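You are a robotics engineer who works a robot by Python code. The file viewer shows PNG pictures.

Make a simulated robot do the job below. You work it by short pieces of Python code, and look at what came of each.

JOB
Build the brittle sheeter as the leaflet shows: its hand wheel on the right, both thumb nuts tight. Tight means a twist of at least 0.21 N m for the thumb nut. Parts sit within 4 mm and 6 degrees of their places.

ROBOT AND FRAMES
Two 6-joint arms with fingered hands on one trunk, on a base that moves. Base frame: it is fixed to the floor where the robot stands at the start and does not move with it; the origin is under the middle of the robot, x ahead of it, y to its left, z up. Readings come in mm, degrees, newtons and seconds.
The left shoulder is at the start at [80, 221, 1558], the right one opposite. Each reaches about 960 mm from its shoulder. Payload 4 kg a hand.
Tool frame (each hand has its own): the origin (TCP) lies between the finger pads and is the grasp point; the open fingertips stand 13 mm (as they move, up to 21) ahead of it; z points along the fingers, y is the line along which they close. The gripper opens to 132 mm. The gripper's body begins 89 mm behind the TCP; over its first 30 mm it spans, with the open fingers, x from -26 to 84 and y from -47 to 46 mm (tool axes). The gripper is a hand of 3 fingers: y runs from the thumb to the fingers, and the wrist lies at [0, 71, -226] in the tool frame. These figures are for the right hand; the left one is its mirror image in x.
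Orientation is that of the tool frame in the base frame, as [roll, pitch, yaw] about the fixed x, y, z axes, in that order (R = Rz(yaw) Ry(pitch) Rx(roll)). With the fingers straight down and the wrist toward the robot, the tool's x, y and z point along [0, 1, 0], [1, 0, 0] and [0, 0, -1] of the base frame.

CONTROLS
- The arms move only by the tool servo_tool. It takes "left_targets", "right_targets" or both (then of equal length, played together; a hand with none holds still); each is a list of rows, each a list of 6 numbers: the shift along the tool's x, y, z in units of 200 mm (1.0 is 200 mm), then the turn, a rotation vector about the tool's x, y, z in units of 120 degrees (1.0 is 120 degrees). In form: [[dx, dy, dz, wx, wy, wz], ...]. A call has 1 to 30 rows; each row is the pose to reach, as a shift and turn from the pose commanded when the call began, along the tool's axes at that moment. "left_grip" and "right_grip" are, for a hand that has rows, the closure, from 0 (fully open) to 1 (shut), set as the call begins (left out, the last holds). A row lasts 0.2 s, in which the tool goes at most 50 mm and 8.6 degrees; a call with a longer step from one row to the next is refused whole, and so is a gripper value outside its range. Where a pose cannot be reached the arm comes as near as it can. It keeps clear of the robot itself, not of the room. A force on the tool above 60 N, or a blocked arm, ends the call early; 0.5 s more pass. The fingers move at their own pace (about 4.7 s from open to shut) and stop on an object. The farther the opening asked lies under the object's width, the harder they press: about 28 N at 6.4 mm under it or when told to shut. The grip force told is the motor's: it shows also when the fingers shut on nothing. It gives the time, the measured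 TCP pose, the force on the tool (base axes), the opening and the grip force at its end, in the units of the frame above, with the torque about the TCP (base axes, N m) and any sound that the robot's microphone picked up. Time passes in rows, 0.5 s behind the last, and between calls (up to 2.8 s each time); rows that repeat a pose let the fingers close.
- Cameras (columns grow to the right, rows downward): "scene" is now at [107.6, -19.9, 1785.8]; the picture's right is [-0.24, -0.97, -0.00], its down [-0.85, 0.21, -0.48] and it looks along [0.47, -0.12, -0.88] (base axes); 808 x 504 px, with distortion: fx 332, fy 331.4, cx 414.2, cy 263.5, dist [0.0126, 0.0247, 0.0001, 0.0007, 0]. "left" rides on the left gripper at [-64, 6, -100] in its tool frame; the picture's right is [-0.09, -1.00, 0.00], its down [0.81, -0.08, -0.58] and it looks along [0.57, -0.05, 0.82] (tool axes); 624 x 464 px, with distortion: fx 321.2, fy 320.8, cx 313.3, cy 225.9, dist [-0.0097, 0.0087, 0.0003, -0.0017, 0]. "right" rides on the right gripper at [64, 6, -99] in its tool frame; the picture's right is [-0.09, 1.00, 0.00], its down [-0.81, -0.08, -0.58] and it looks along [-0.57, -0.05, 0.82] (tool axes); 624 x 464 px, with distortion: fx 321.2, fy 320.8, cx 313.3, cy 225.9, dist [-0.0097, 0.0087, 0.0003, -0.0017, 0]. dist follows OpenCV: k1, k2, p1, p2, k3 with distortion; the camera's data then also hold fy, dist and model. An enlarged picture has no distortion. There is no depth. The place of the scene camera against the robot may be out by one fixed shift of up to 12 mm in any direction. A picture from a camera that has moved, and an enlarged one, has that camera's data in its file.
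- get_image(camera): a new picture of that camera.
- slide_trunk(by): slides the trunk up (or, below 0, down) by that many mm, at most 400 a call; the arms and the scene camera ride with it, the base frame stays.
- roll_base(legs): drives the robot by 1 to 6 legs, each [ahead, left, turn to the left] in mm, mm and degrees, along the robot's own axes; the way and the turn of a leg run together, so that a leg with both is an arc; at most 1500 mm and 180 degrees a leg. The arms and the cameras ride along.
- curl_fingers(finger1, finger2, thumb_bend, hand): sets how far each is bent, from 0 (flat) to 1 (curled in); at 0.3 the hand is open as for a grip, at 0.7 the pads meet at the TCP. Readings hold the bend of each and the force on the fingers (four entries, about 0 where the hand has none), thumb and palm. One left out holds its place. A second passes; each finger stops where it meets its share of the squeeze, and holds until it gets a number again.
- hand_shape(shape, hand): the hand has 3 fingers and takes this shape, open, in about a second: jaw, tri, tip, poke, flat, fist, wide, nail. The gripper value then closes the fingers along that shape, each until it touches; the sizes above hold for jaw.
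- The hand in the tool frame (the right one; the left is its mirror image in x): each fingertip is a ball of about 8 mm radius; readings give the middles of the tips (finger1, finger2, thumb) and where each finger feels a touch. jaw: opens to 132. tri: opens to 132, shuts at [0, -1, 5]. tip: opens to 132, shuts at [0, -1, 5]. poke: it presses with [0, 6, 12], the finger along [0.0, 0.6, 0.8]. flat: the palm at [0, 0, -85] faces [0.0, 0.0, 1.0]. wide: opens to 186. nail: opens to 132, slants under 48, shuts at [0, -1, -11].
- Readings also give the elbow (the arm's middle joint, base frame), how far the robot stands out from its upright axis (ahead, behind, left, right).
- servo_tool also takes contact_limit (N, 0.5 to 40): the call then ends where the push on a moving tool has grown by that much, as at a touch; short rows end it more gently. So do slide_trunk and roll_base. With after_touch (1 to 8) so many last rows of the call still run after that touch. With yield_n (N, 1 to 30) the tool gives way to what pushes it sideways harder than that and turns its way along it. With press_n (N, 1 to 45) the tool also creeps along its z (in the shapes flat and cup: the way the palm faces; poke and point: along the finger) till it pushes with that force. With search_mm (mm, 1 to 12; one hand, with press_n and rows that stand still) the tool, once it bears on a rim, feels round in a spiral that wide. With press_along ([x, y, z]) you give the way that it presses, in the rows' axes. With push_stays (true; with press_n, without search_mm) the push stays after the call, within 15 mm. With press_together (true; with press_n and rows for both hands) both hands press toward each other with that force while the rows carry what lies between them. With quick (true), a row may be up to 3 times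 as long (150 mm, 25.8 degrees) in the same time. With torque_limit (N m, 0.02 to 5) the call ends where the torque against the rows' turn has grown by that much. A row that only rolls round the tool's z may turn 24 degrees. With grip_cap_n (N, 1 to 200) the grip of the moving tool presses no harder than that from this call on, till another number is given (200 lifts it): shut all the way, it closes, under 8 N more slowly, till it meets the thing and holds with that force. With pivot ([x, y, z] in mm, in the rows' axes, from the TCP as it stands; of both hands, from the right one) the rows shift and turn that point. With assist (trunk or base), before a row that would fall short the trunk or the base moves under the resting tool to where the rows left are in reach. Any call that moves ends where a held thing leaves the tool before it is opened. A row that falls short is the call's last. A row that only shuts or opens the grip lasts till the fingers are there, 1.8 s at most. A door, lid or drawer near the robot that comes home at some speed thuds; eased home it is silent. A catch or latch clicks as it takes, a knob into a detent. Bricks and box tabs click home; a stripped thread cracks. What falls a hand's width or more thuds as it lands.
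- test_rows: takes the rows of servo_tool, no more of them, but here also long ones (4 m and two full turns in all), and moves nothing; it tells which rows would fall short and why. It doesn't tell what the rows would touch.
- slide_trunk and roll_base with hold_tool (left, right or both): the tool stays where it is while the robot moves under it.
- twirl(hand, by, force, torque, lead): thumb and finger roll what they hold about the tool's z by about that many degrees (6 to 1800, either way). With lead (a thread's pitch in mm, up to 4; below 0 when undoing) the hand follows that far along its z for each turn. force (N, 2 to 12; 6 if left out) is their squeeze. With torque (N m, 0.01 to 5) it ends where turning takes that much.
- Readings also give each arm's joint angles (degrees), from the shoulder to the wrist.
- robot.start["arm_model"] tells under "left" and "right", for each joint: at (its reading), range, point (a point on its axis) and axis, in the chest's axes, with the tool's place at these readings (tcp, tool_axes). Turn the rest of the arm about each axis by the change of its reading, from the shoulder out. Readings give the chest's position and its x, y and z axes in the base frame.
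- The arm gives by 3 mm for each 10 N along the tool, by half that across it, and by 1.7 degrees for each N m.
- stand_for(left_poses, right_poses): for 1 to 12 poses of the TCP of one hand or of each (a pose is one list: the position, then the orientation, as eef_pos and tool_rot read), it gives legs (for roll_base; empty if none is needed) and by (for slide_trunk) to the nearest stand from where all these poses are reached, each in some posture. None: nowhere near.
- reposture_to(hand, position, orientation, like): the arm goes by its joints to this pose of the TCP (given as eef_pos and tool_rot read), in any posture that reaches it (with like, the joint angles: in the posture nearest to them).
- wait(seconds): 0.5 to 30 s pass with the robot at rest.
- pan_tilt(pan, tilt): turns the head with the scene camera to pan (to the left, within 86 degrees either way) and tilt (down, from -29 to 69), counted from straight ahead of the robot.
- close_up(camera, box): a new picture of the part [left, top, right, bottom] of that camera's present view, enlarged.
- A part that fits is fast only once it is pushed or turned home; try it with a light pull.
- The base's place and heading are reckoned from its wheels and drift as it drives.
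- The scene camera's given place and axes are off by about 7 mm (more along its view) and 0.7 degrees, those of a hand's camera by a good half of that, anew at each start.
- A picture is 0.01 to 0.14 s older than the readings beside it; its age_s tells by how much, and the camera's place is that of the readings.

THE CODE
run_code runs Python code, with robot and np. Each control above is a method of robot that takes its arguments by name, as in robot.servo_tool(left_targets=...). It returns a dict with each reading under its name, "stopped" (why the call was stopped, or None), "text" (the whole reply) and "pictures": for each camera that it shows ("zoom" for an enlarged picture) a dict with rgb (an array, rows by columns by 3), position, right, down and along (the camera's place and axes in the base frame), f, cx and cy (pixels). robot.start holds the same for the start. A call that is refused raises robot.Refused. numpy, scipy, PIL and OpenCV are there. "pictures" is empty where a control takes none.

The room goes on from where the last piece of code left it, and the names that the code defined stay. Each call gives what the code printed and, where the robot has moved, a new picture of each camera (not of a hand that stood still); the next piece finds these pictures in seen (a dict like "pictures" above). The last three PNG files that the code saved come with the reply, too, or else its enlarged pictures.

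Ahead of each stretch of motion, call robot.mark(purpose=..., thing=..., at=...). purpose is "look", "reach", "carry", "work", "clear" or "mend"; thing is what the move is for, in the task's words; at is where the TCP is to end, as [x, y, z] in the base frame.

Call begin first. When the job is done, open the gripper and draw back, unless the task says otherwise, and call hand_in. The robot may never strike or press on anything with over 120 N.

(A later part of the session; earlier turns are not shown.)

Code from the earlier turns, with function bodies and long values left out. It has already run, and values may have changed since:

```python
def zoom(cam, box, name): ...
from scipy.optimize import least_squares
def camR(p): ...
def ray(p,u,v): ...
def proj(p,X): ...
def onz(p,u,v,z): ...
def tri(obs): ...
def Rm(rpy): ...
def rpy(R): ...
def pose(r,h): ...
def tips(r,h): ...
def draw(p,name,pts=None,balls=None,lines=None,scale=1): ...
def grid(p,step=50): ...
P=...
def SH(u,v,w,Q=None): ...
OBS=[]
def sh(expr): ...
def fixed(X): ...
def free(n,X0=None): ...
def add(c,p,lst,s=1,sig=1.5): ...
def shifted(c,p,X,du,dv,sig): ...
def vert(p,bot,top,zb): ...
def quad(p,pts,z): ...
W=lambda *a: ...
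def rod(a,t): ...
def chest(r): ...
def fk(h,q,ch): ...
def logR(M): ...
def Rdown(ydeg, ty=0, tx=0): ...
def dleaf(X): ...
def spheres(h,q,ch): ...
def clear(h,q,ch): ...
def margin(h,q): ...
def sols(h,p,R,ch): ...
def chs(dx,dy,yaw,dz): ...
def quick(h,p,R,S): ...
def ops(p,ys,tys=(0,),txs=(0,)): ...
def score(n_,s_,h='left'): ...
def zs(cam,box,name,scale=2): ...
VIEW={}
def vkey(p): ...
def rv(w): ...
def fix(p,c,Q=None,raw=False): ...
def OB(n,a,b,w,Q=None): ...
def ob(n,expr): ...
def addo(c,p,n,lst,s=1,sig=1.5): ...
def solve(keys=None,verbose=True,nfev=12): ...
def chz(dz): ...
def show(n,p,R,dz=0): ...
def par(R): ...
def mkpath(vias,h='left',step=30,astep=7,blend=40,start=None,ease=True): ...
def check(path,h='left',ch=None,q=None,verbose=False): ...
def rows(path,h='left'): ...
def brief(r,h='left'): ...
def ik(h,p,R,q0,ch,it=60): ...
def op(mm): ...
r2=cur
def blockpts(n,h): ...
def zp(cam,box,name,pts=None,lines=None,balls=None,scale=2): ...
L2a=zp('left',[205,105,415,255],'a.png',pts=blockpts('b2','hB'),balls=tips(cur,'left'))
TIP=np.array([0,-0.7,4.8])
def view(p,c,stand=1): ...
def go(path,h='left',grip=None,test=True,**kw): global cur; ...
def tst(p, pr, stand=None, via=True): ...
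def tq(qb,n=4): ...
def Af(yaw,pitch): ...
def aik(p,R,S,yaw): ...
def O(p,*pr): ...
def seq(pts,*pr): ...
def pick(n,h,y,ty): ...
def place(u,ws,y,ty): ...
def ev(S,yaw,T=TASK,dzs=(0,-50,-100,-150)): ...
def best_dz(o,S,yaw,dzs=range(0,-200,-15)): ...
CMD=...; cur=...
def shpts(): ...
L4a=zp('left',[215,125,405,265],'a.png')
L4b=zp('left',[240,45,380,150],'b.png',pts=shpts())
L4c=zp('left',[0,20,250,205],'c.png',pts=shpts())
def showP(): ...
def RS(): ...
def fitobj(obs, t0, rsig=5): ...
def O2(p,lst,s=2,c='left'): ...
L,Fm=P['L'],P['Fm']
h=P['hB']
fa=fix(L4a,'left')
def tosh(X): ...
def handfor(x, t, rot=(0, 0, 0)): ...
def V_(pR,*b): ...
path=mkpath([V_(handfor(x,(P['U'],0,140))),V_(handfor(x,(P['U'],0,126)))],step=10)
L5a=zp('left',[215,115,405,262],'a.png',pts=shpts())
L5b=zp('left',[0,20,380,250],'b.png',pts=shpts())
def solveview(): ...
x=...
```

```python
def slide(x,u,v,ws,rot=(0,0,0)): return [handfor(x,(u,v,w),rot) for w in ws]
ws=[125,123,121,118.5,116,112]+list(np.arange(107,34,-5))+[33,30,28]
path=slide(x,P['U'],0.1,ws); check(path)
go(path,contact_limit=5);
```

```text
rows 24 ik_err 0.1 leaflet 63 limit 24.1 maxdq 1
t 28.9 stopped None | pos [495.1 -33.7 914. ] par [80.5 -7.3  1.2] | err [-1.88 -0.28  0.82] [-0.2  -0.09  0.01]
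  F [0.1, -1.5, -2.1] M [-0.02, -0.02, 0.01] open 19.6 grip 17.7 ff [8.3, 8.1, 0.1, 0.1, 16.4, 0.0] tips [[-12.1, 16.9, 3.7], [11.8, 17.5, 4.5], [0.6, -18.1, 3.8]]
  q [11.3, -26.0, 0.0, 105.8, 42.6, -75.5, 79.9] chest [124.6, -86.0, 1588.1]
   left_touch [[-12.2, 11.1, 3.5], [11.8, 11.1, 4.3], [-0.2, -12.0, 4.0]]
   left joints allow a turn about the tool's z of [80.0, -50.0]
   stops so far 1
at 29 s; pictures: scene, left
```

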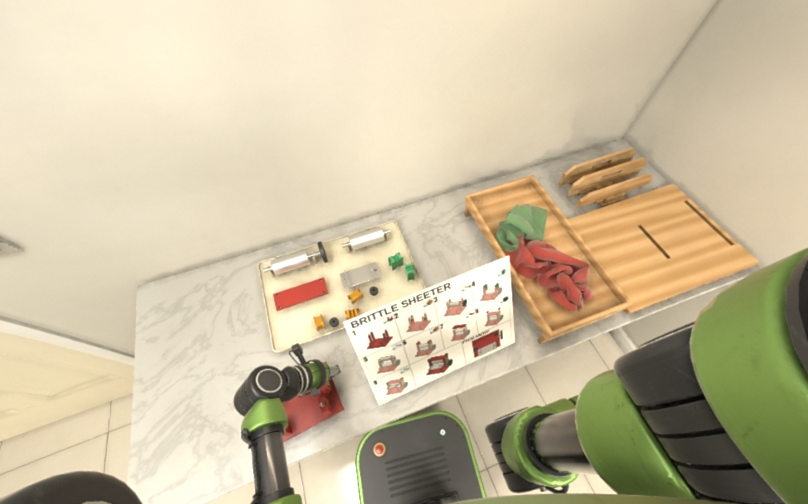

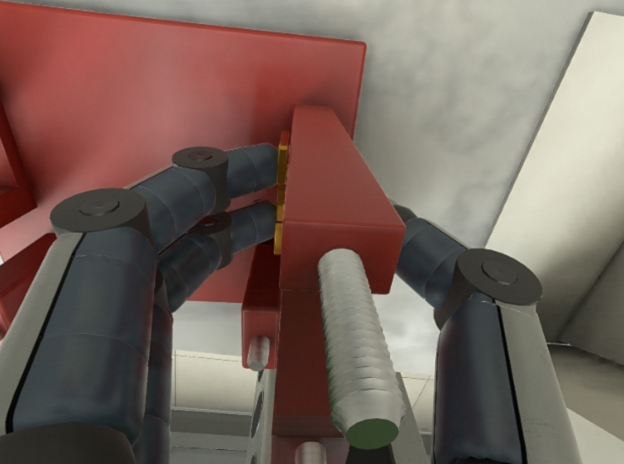

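```python
def intool(pic,r,u,v,x0):
    p,R=pose(r,'left'); o,d=ray(fix(pic,'left',raw=True),u,v); o=R.T@(o-p); d=R.T@d; return o+d*(x0-o[0])/d[0]
print('open20',[intool(seen['left'],cur,*a) for a in [(198,156,-21),(98,208,-22),(495,272,-10),(172,158,-21),(226,159,-21)]])
print('open48',[intool(r2['pictures']['left'] if r2['pictures'] else L2a,r2,*a) for a in [(156,155,-21),(55,215,-22),(540,284,-10)]] if r2['pictures'] else None)
robot.mark(purpose='clear',thing='lower bearing block',at=SH(P['U'],0,170).round(0).tolist())
go([CMD['left']]*2,grip=op(34))
```

```text
open20 [array([-21.  ,  32.54, -11.62]), array([-22.  ,  43.72, -43.69]), array([-10.  , -48.43, -41.4 ]), array([-21.  ,  39.  , -14.48]), array([-21.  ,  24.35, -12.04])]
open48 None
t 30.3 stopped None | pos [495.2 -33.5 913.7] par [80.5 -7.3  1.2] | err [-1.22  0.01  0.27] [-0.14 -0.06  0.01]
  F [-0.4, -1.1, 0.1] M [-0.01, 0.0, 0.01] open 33.7 grip 0.1 ff [0.0, 0.1, 0.1, 0.1, 0.0, 0.0] tips [[-12.5, 24.2, 4.2], [11.8, 23.9, 5.1], [0.0, -25.7, 4.0]]
  q [11.4, -25.9, 0.0, 105.7, 42.6, -75.5, 79.8] chest [124.4, -86.0, 1588.1]
   left_mean force [0.11, 0.14, -0.58]
   right_mean force [0.19, 0.04, 0.1]
   left joints allow a turn about the tool's z of [80.0, -50.0]
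   stops so far 1
at 30 s; pictures: scene, left
```

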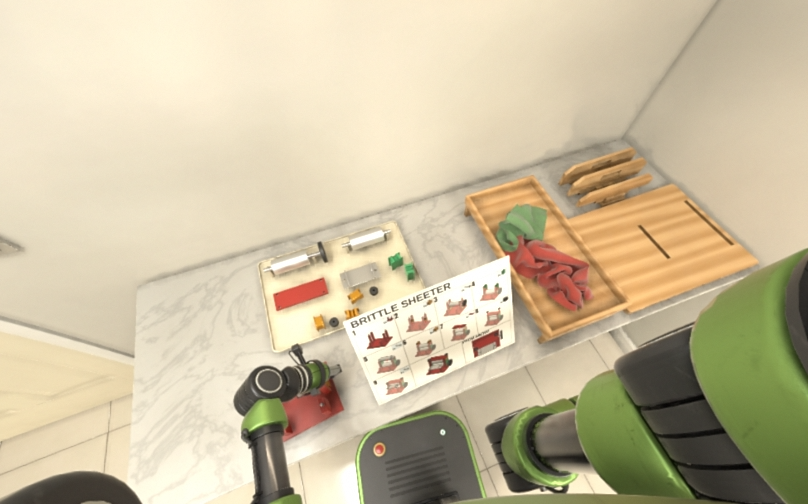

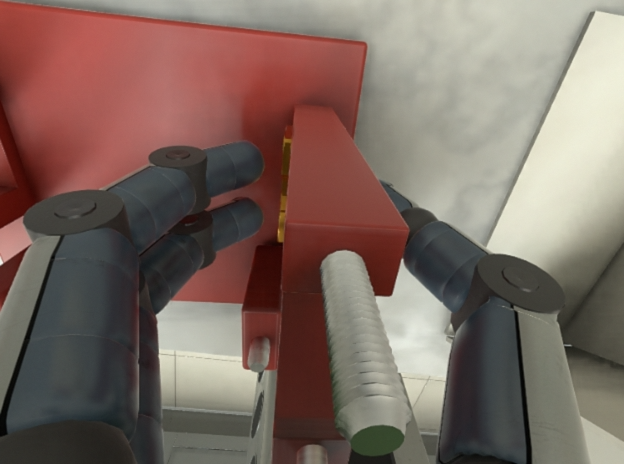

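```python
z0=P['z0']; zt=z0+P['tt']
y1=P['b1_a']-90; R_=Rdown(y1,-8); G1=OB('b1',-1.5,2.3,17.5)-R_@TIP
p,R=CMD['left']; pr=par(R)
path=mkpath([(p+[0,0,135],pr,25),([600,-75,1045],(55,-8,0),60),([635,-165,975],(5,-8,-9),50),(G1+[0,0,30],(y1,-8,-3))],step=32); q=check(path,verbose=True)
robot.mark(purpose='reach',thing='second lower bearing block',at=G1.round(0).tolist())
go(path,grip=op(32))
L6a=zp('left',[150,60,410,250],'a.png',pts=blockpts('b1','hB')+blockpts('c2','hC'),balls=tips(cur,'left'))
```

```text
0 [496. -34. 926.] [80. -7.  1.] [ 11. -26. 108.  42. -77.  82.] e=0.0 cl=63
1 [496. -34. 950.] [80. -7.  1.] [ 11. -27. 112.  41. -80.  84.] e=0.0 cl=63
2 [496. -34. 981.] [80. -7.  1.] [ 11. -27. 118.  41. -83.  88.] e=0.0 cl=64
3 [ 496.  -34. 1012.] [80. -7.  1.] [ 11. -28. 123.  41. -87.  91.] e=0.0 cl=64
4 [ 501.  -36. 1041.] [79. -7.  1.] [ 11. -26. 127.  41. -92.  94.] e=0.0 cl=66
5 [ 527.  -46. 1047.] [73. -7.  1.] [ 10. -20. 124.  42. -98.  91.] e=0.0 cl=59
6 [ 555.  -57. 1046.] [66. -8.  0.] [   9.  -14.  120.   42. -102.   88.] e=0.0 cl=58
7 [ 577.  -68. 1044.] [59. -8. -0.] [   8.   -9.  115.   42. -106.   83.] e=0.0 cl=57
8 [ 594.  -80. 1039.] [53. -8. -1.] [   7.   -5.  110.   42. -109.   79.] e=0.0 cl=57
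9 [ 605.  -91. 1032.] [46. -8. -2.] [   5.   -2.  106.   40. -111.   74.] e=0.0 cl=55
10 [ 611. -103. 1023.] [39. -8. -3.] [   3.   -0.  103.   38. -112.   69.] e=0.0 cl=51
11 [ 616. -115. 1014.] [33. -8. -4.] [   1.    2.   99.   36. -113.   63.] e=0.0 cl=49
12 [ 620. -127. 1005.] [26. -8. -5.] [  -1.    3.   96.   34. -114.   58.] e=0.0 cl=50
13 [ 625. -139.  995.] [19. -8. -6.] [  -3.    5.   92.   31. -114.   52.] e=0.0 cl=53
14 [ 629. -151.  986.] [13. -8. -7.] [  -5.    7.   88.   29. -114.   46.] e=0.0 cl=56
15 [ 631. -162.  975.] [ 6. -8. -8.] [  -6.    9.   84.   26. -114.   39.] e=0.0 cl=59
16 [ 631. -171.  963.] [-1. -8. -7.] [  -7.   11.   79.   24. -115.   33.] e=0.0 cl=63
17 [ 627. -179.  950.] [-7. -8. -6.] [  -8.   13.   74.   22. -115.   26.] e=0.0 cl=57
18 [ 623. -187.  936.] [-14.  -8.  -5.] [ -10.   16.   68.   19. -115.   20.] e=0.0 cl=47
19 [ 620. -193.  925.] [-19.  -8.  -4.] [ -11.   18.   63.   17. -114.   15.] e=0.0 cl=41
20 [ 618. -196.  920.] [-22.  -8.  -3.] [ -11.   19.   60.   15. -114.   12.] e=0.0 cl=38
rows 21 ik_err 0.0 leaflet 38 limit 0.0 maxdq 7
t 35.0 stopped None | pos [ 618.7 -195.3  919.5] par [-21.4  -8.   -2.8] | err [ 0.63  0.47 -0.03] [0.07 0.18 0.21]
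  F [-0.2, -0.6, 0.2] M [0.05, -0.04, 0.0] open 32.9 grip 0.0 ff [0.0, 0.0, 0.1, 0.0, 0.0, 0.0] tips [[-12.5, 24.2, 4.2], [11.8, 23.9, 5.1], [-0.2, -24.9, 3.5]]
  q [-11.4, 18.2, 0.0, 61.9, 15.6, -114.6, 12.4] chest [126.7, -87.9, 1587.7]
   left joints allow a turn about the tool's z of [190.0, -160.0]
   stops so far 1
at 35 s; pictures: scene, left, a.png
```

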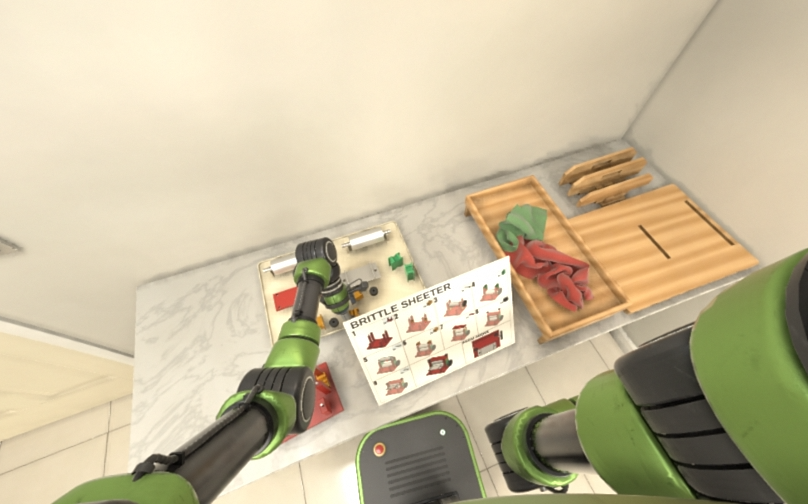

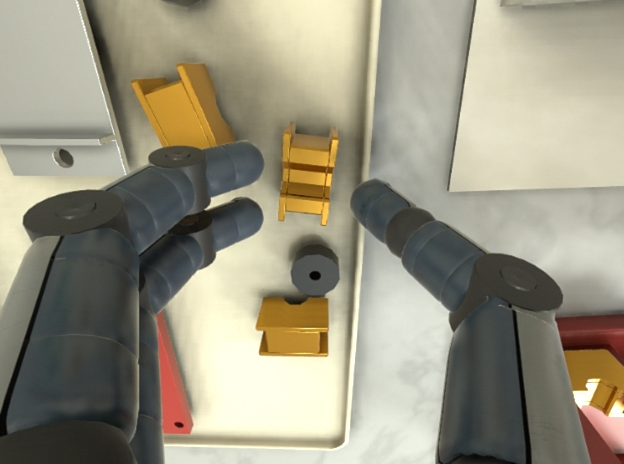

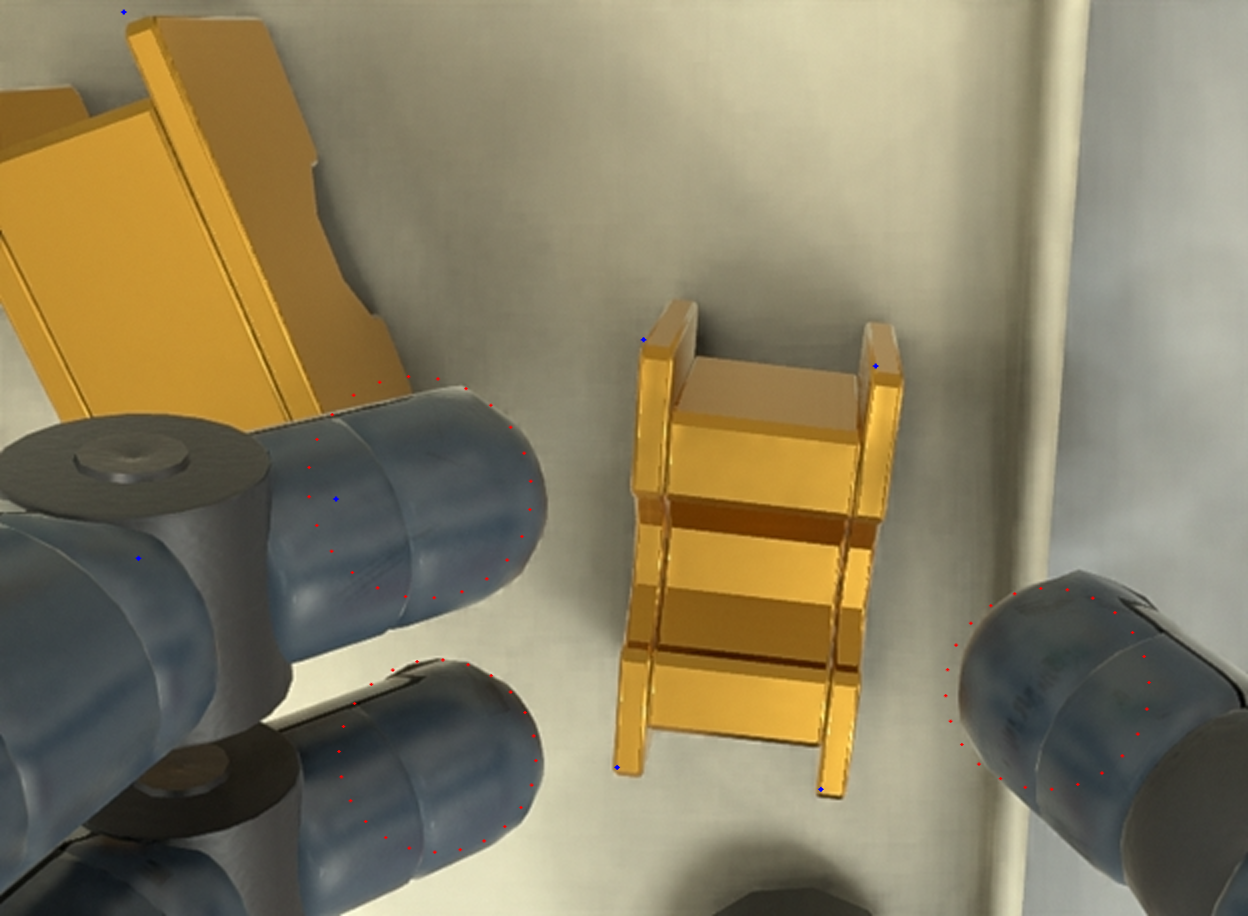

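```python
addo('left',L6a,'b1',[('-L,-Fm,hB',657,353),('L,-Fm,hB',628,775),('-L,Fm,hB',888,379),('L,Fm,hB',830,797),('-L,-Fm,0',685,301),('-L,Fm,0',880,323)],2)
addo('left',L6a,'c2',[('-L,Fm,hC',142,29)],2)
Lt=dict(L6a); tl=tips(cur,'left'); uvs=proj(fix(L6a,'left',raw=True),tl)
for X,uv,d in zip(tl,uvs,[(14,10),(6,0),(12,-8)]): OBS.append(('left',Lt,fixed(X),uv[0]+d[0]/2,uv[1]+d[1]/2,5))
solve(verbose=False); showP()
def sync(pic):
    # take the hand's pose from the fitted view
    n=VIEW[vkey(pic)][0]; p,R=pose(cur,'left')
    CMD['left']=(p+[P[f'{n}_t{i}'] for i in range(3)], rv([P[f'{n}_r{i}'] for i in range(3)])@R)
print(CMD['left'][0]); sync(L6a); print(CMD['left'][0])
y1=P['b1_a']-90; R_=Rdown(y1,-8); G1=OB('b1',-1.5,2.8,17.5)-R_@TIP
path=mkpath([(G1+[0,0,16],(y1,-8,-0.5),6),(G1,(y1,-8,0))],step=6); check(path)
go(path,contact_limit=4)
if not cur['stopped']:
    G1=OB('b1',-1.5,1.0,17.5)-R_@TIP
    go([(G1,R_)]*3,grip=1)
```

```text
x0=507.18 y0=31.47 z0=863.63 yaw=-9.47 U=67.82 pw=7.85 Vi=15.87 hs=19.95 H=123.36 Hp=132.34 Hs=145.45 left_t0=2.09 left_r0=0.13 left_t1=5.02 left_r1=0.35 left_t2=0.51 left_r2=0.01 tt=3.33
view v9 [ 0.42 -0.94  0.19  0.01 -0.02 -0.  ]
[ 618.39 -195.54  919.52]
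[ 619.12 -196.24  919.69]
rows 7 ik_err 0.2 leaflet 37 limit 1.0 maxdq 3
t 37.1 stopped None | pos [ 618.6 -194.1  887.3] par [-22.   -8.1   0.2] | err [ 0.96  1.25 -1.92] [-0.02  0.22 -0.38]
  F [-0.8, 0.7, 0.4] M [-0.04, -0.01, 0.03] open 32.9 grip 0.0 ff [0.5, 0.0, 0.0, 0.0, 0.1, 0.1] tips [[-12.5, 24.2, 4.2], [11.8, 23.9, 5.1], [-0.2, -24.9, 3.5]]
  q [-11.1, 23.1, 0.0, 48.2, 14.8, -109.3, 9.2] chest [126.6, -87.8, 1587.7]
   left_touch [[-9.3, 40.2, -2.0], None, None]
   left joints allow a turn about the tool's z of [180.0, -160.0]
   stops so far 1
t 39.1 stopped None | pos [ 618.2 -195.3  887.7] par [-22.   -8.1   0.2] | err [-1.11  0.71 -1.52] [-0.02  0.22 -0.38]
  F [-0.6, -0.5, 1.1] M [-0.01, -0.01, 0.02] open 20.0 grip 18.0 ff [8.3, 8.3, 0.1, 0.1, 16.7, 0.0] tips [[-12.1, 19.0, 5.0], [11.5, 19.1, 4.8], [0.1, -15.2, 3.1]]
  q [-11.2, 23.4, 0.0, 47.8, 14.8, -109.2, 9.3] chest [127.0, -87.9, 1587.7]
   left_mean force [0.17, -0.15, 0.28]
   left_touch [[-12.1, 14.2, 4.8], [12.4, 13.4, 4.8], [0.3, -9.5, 3.7]]
   right_mean force [-0.07, 0.06, 0.15]
   left joints allow a turn about the tool's z of [190.0, -160.0]
   stops so far 1
at 39 s; pictures: scene, left
```

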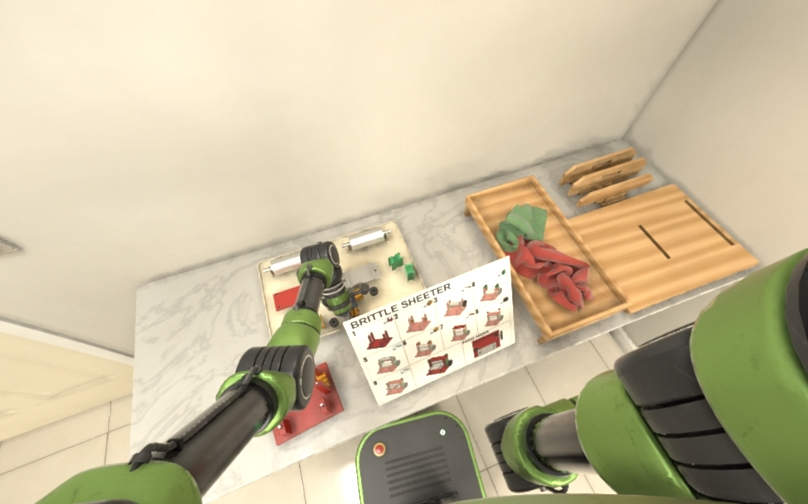

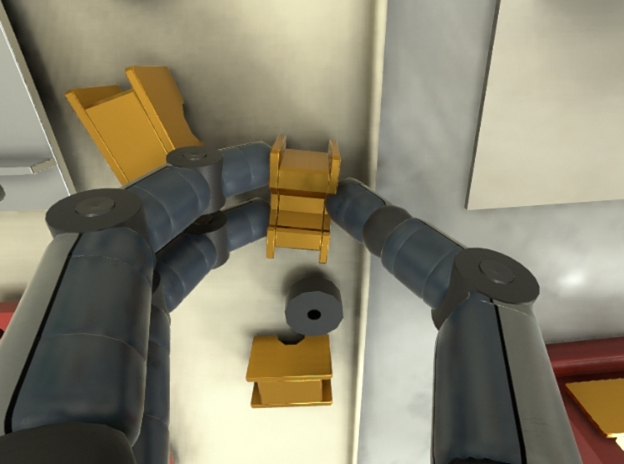

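```python
yw=P['yaw']; yp=yw-90; Hv=SH(-P['U'],0,174)-Rdown(yp,-8)@[1.5,1.5,0]
path=mkpath([(G1+[2,0,45],(y1,-8,-9),22),([648,-110,990],(-38,-8,-24),60),([600,55,1058],(yp+6,-8,-8),80),(Hv,(yp,-8,0))],step=32); q=check(path,verbose=True)
print(robot.test_rows(left_targets=rows(path))['text'])
```

```text
0 [ 620. -196.  901.] [-22.  -8.  -2.] [ -11.   21.   55.   15. -111.   11.] e=0.0 cl=34
1 [ 621. -194.  926.] [-22.  -8.  -7.] [ -11.   15.   68.   15. -113.   12.] e=0.0 cl=36
2 [ 628. -174.  948.] [-26.  -8. -13.] [ -10.   10.   79.   11. -115.    7.] e=0.2 cl=52
3 [ 636. -149.  965.] [-31.  -8. -17.] [  -6.    6.   86.    8. -115.   -1.] e=2.8 cl=69
4 [ 641. -123.  981.] [-36.  -8. -20.] [  -3.    3.   93.    4. -115.  -11.] e=5.5 cl=57
5 [642. -97. 994.] [-43.  -8. -22.] [   1.    1.   97.    1. -115.  -22.] e=11.3 cl=60
6 [ 638.  -75. 1004.] [-50.  -8. -21.] [   4.   -1.  100.   -3. -115.  -33.] e=18.8 cl=74
7 [ 632.  -55. 1012.] [-56.  -8. -19.] [   6.   -2.  102.   -8. -115.  -44.] e=25.4 cl=92
8 [ 626.  -36. 1021.] [-63.  -8. -17.] [   8.   -3.  104.  -12. -115.  -54.] e=29.3 cl=113
9 [ 621.  -16. 1029.] [-69.  -8. -15.] [   9.   -4.  106.  -17. -115.  -64.] e=30.3 cl=136
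10 [ 615.    3. 1037.] [-76.  -8. -13.] [  10.   -4.  108.  -22. -115.  -74.] e=28.2 cl=158
11 [ 608.   23. 1044.] [-83.  -8. -11.] [  11.   -4.  110.  -27. -115.  -83.] e=22.9 cl=170
12 [ 596.   44. 1050.] [-89.  -8.  -9.] [  11.   -5.  113.  -32. -115.  -92.] e=14.3 cl=175
13 [ 575.   66. 1051.] [-94.  -8.  -6.] [  11.   -8.  115.  -37. -115.  -99.] e=2.5 cl=178
14 [ 549.   83. 1046.] [-97.  -8.  -3.] [  10.  -12.  118.  -39. -113. -101.] e=0.0 cl=178
15 [ 528.   94. 1040.] [-99.  -8.  -1.] [  10.  -16.  121.  -41. -110. -101.] e=0.0 cl=177
16 [ 517.  100. 1038.] [-99.  -8.   0.] [   9.  -18.  122.  -42. -109. -101.] e=0.0 cl=174
rows 17 ik_err 30.3 leaflet 34 limit 0.0 maxdq 13
left hand would fall short: row 5, 6, 7, 8, 9, 10, 11, 12, 13, 14, 15, 16, 17 (row 5: joint 5 at its end (1 is at the shoulder); short by 30.0 mm and 6.0 degrees; another posture of the arm reaches the last pose; with assist the robot looks for a place from which the rows are in reach)
left fingertips at the last pose, as now bent (base frame): [[500.0, 84.0, 1034.0], [524.0, 80.0, 1031.0], [518.0, 115.0, 1035.0]]
at 39 s; pictures: scene
```

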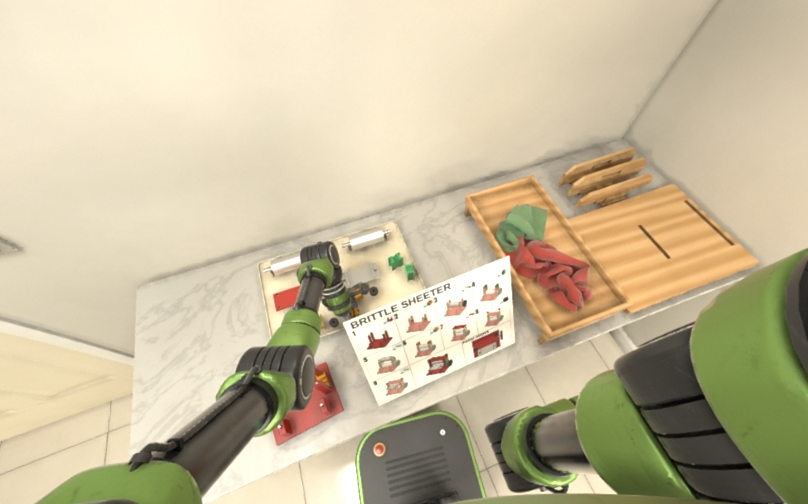

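```python
path=mkpath([(G1+[2,0,45],(y1,-8,-10),22),([655,-110,955],(-38,-4,-22),60),([645,50,985],(-85,0,-16),60),([565,92,1052],(yp,-8,-3),40),(Hv,(yp,-8,0))],step=32); q=check(path,verbose=True)
robot.mark(purpose='carry',thing='second lower bearing block',at=SH(-P['U'],0,49).round(0).tolist())
go(path)
L7a=zp('left',[210,125,400,270],'a.png')
L7b=zp('left',[235,20,395,150],'b.png',pts=shpts())
L7c=zp('left',[0,0,270,205],'c.png',pts=shpts())
```

```text
0 [ 620. -196.  901.] [-22.  -8.  -3.] [ -11.   21.   55.   15. -111.   11.] e=0.0 cl=34
1 [ 621. -194.  924.] [-22.  -8.  -8.] [ -12.   15.   68.   14. -113.   12.] e=0.0 cl=35
2 [ 630. -174.  939.] [-26.  -7. -13.] [ -10.   11.   77.   10. -113.    7.] e=0.0 cl=47
3 [ 641. -147.  946.] [-31.  -6. -17.] [  -7.    7.   82.    5. -113.   -1.] e=0.0 cl=60
4 [ 648. -119.  952.] [-37.  -5. -20.] [  -4.    5.   86.    1. -112.  -11.] e=0.0 cl=76
5 [652. -93. 958.] [-43.  -4. -21.] [  -0.    3.   89.   -4. -112.  -21.] e=0.0 cl=79
6 [652. -69. 963.] [-50.  -3. -20.] [   2.    2.   92.   -8. -112.  -32.] e=0.0 cl=90
7 [651. -47. 967.] [-57.  -2. -20.] [   5.    1.   93.  -12. -112.  -42.] e=0.0 cl=106
8 [650. -24. 971.] [-63.  -2. -19.] [   7.    0.   95.  -15. -111.  -51.] e=0.0 cl=127
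9 [648.  -2. 975.] [-70.  -1. -18.] [  10.   -1.   97.  -19. -109.  -61.] e=0.0 cl=146
10 [646.  20. 980.] [-76.  -1. -17.] [  12.   -2.   99.  -22. -107.  -70.] e=0.0 cl=158
11 [638.  41. 989.] [-83.  -1. -15.] [  14.   -3.  101.  -24. -106.  -79.] e=0.0 cl=169
12 [ 622.   60. 1004.] [-88.  -2. -12.] [  15.   -4.  105.  -28. -106.  -88.] e=0.0 cl=176
13 [ 601.   73. 1022.] [-93.  -4.  -9.] [  14.   -6.  110.  -32. -108.  -95.] e=0.0 cl=180
14 [ 579.   84. 1038.] [-97.  -6.  -5.] [  13.   -9.  115.  -37. -110. -100.] e=0.0 cl=183
15 [ 552.   94. 1046.] [-99.  -8.  -2.] [  11.  -13.  119.  -40. -110. -103.] e=0.0 cl=183
16 [ 529.   98. 1041.] [-99.  -8.  -1.] [  10.  -16.  121.  -42. -109. -102.] e=0.0 cl=179
17 [ 517.  100. 1038.] [-99.  -8.   0.] [   9.  -18.  122.  -42. -109. -101.] e=0.0 cl=174
rows 18 ik_err 0.0 leaflet 34 limit 1.6 maxdq 13
t 44.1 stopped None | pos [ 516.7   99.6 1037.2] par [-99.5  -8.    0. ] | err [-0.42 -0.49 -0.64] [ 0.    0.   -0.03]
  F [-0.3, 0.4, -2.3] M [0.01, 0.01, 0.02] open 20.5 grip 17.8 ff [8.4, 9.2, 0.0, 0.1, 17.5, 0.0] tips [[-12.1, 19.0, 5.0], [11.5, 19.1, 4.8], [-0.6, -16.2, 2.7]]
  q [9.0, -18.8, 0.0, 121.9, -42.0, -109.0, -100.4] chest [125.2, -85.2, 1587.1]
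   left_touch [[-12.2, 12.7, 5.3], [12.2, 13.1, 4.0], [-0.1, -9.9, 2.5]]
   left joints allow a turn about the tool's z of [60.0, -10.0]
   stops so far 1
at 44 s; pictures: scene, left, a.png, b.png, c.png
```

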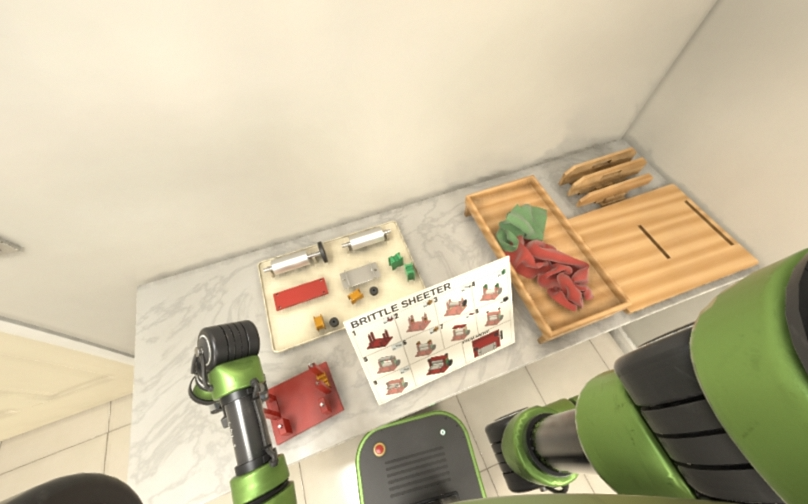

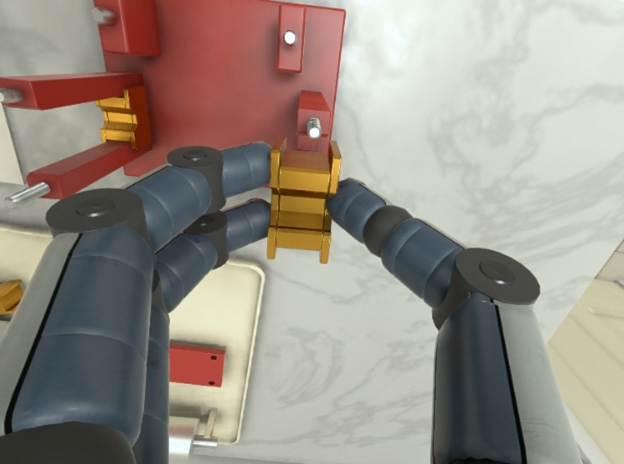

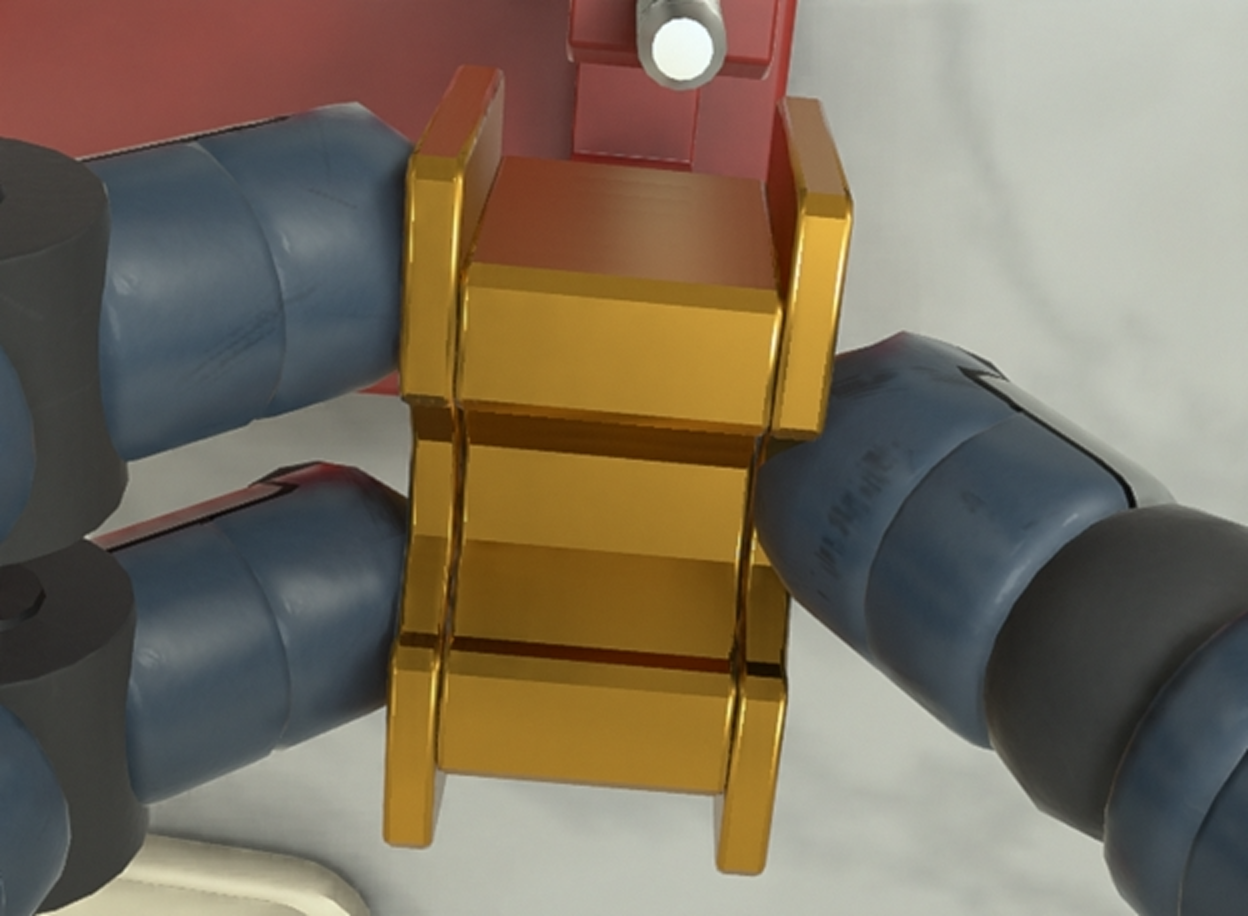

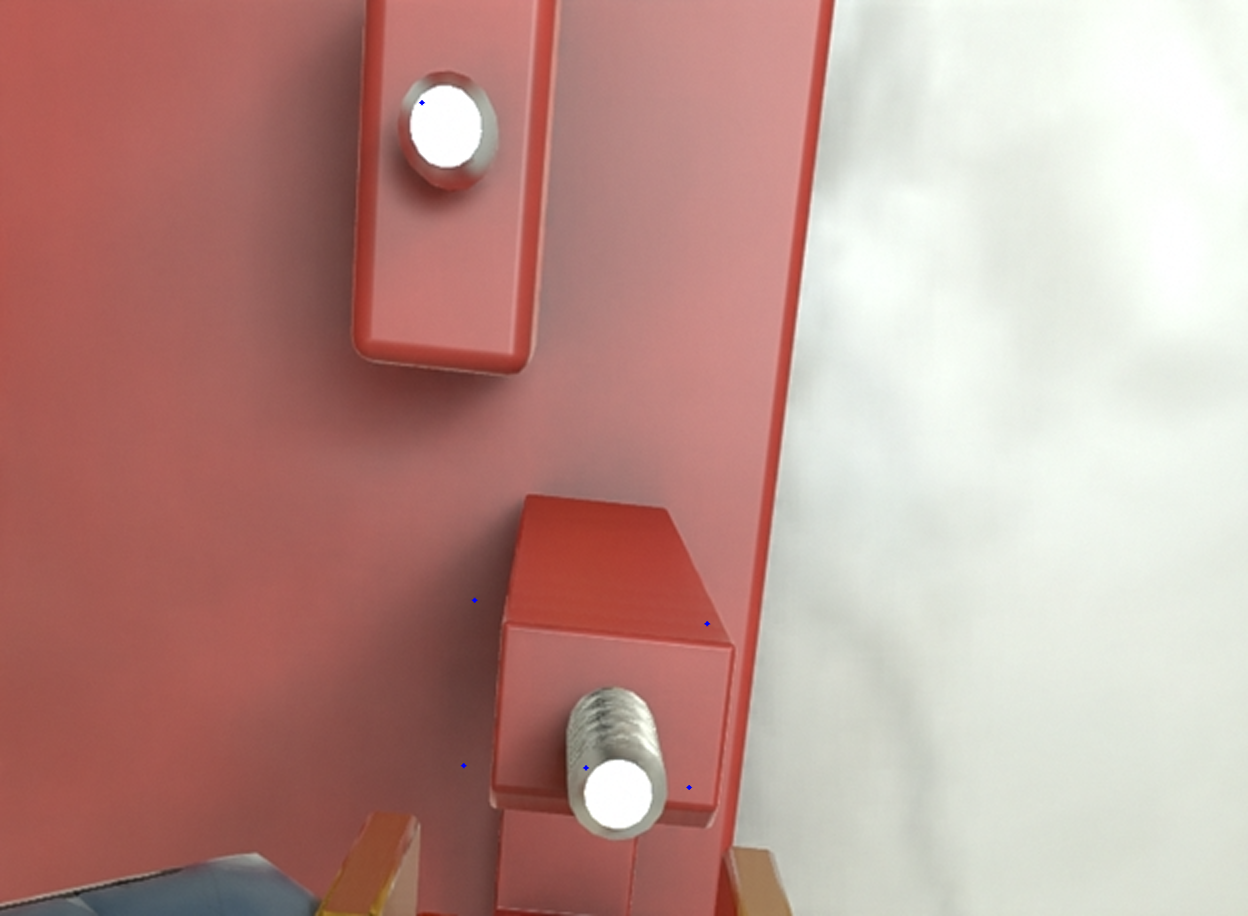

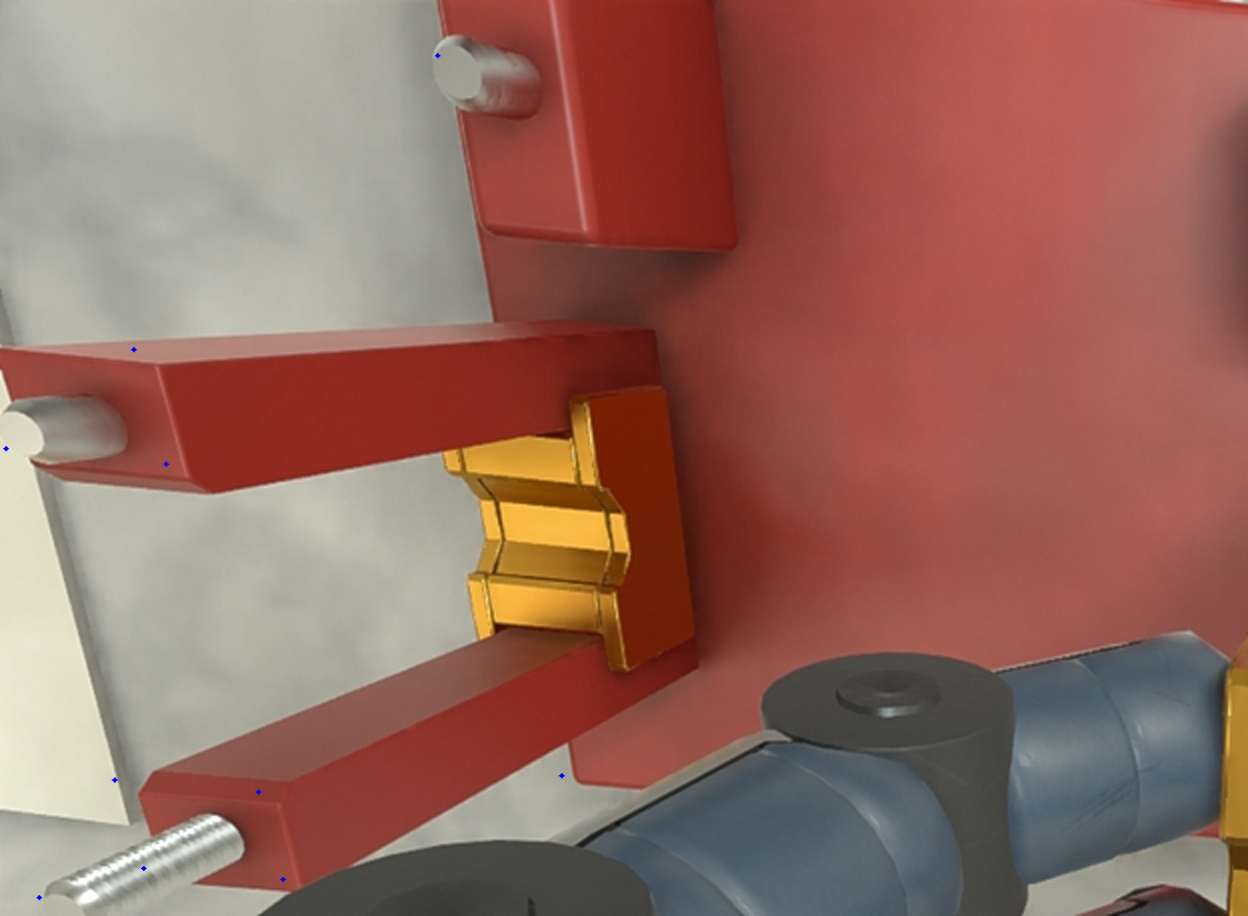

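```python
addo('left',L7b,None,[('-U,-Vp,Hs',618,794),('-Us,Vs,Hsp',446,126),('-U+pw,-Vo,H',505,622),('-U-pw,-Vo,H',735,645),('-U+pw,-Vc,H',490,787),('-U-pw,-Vc,H',719,809),('-U+pw,-Vo,hb',526,494),('-U-pw,-Vo,hb',667,508)],2,1.2)
addo('left',L7c,None,[('U,-Vp,Hp',20,434),('Us,Vs,Hsp',457,73),('U-pw,-Vo,H',161,364),('U-pw,-Vc,H',192,479),('U+pw,Vc,H',139,793),('U-pw,Vc,H',282,803),('U-pw,-Vo,hb',655,329),('U-pw,Vo,hb',699,668),('Bu,Bb,hb',575,783)],2,1)
solve(verbose=False); showP()
L,Fm=P['L'],P['Fm']; h=P['hB']
x=fitobj(O2(L7a,[((Fm,-L,h),435,168),((-Fm,-L,h),827,205),((Fm,L,h),407,846),((-Fm,L,h),741,873),((Fm,-L,0),480,66),((-Fm,-L,0),801,97)]),[-68,0,154])
xs=fitobj(O2(L7c,[((-Fm,-L,h),578,400),((-Fm,L,h),619,669),((-11.4,-L,0),664,387),((-11.4,L,0),694,638)]),[68,0,20],rsig=1)
```

```text
x0=507.70 y0=32.10 z0=863.43 yaw=-9.56 U=67.92 pw=7.87 Vi=15.90 hs=19.93 H=123.46 Hp=132.74 Hs=145.60 left_t0=1.94 left_r0=0.13 left_t1=4.95 left_r1=0.31 left_t2=0.31 left_r2=0.09 tt=3.30
view v10 [-0.88 -0.95  0.07  0.    0.   -0.04]
obj [-65.18  -1.21 154.92   0.13   1.31   0.15] sd [0.1  0.12 0.24 0.23 0.25 0.14] res [ 0.1 -0.  -0.  -0.   0.3  0.1 -0.3  0.1  0.2 -0.1 -0.2 -0.1]
obj [67.86  0.23 21.14  0.21 -0.16 -0.27] sd [0.92 0.47 1.96 0.56 0.6  0.47] res [ 0.  -0.5 -0.1  0.7 -0.1  0.7  0.3 -0.9]
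at 44 s; pictures: none, as the robot has not moved
```

```python
path=mkpath([V_(handfor(x,(-P['U'],0,142))),V_(handfor(x,(-P['U'],0,126)))],step=10)
go(path)
L8a=zp('left',[200,85,410,270],'a.png',pts=shpts())
L8b=zp('left',[0,0,370,250],'b.png',pts=shpts())
```

```text
t 45.7 stopped None | pos [ 517.5  102.1 1009.1] par [-100.    -8.    -1.3] | err [-1.18 -0.67  0.58] [ 0.   -0.13 -0.19]
  F [-0.2, -0.1, -2.1] M [0.0, 0.01, 0.04] open 20.5 grip 18.2 ff [8.3, 9.2, 0.0, 0.0, 17.5, 0.0] tips [[-12.1, 19.0, 5.0], [11.5, 19.1, 4.8], [-0.6, -16.2, 2.7]]
  q [10.7, -19.1, 0.0, 117.6, -39.8, -104.2, -98.7] chest [125.1, -85.2, 1587.1]
   left_touch [[-12.3, 13.3, 4.9], [11.4, 13.2, 3.7], [0.5, -9.5, 2.3]]
   left joints allow a turn about the tool's z of [50.0, -10.0]
   stops so far 1
at 46 s; pictures: scene, left, a.png, b.png
```

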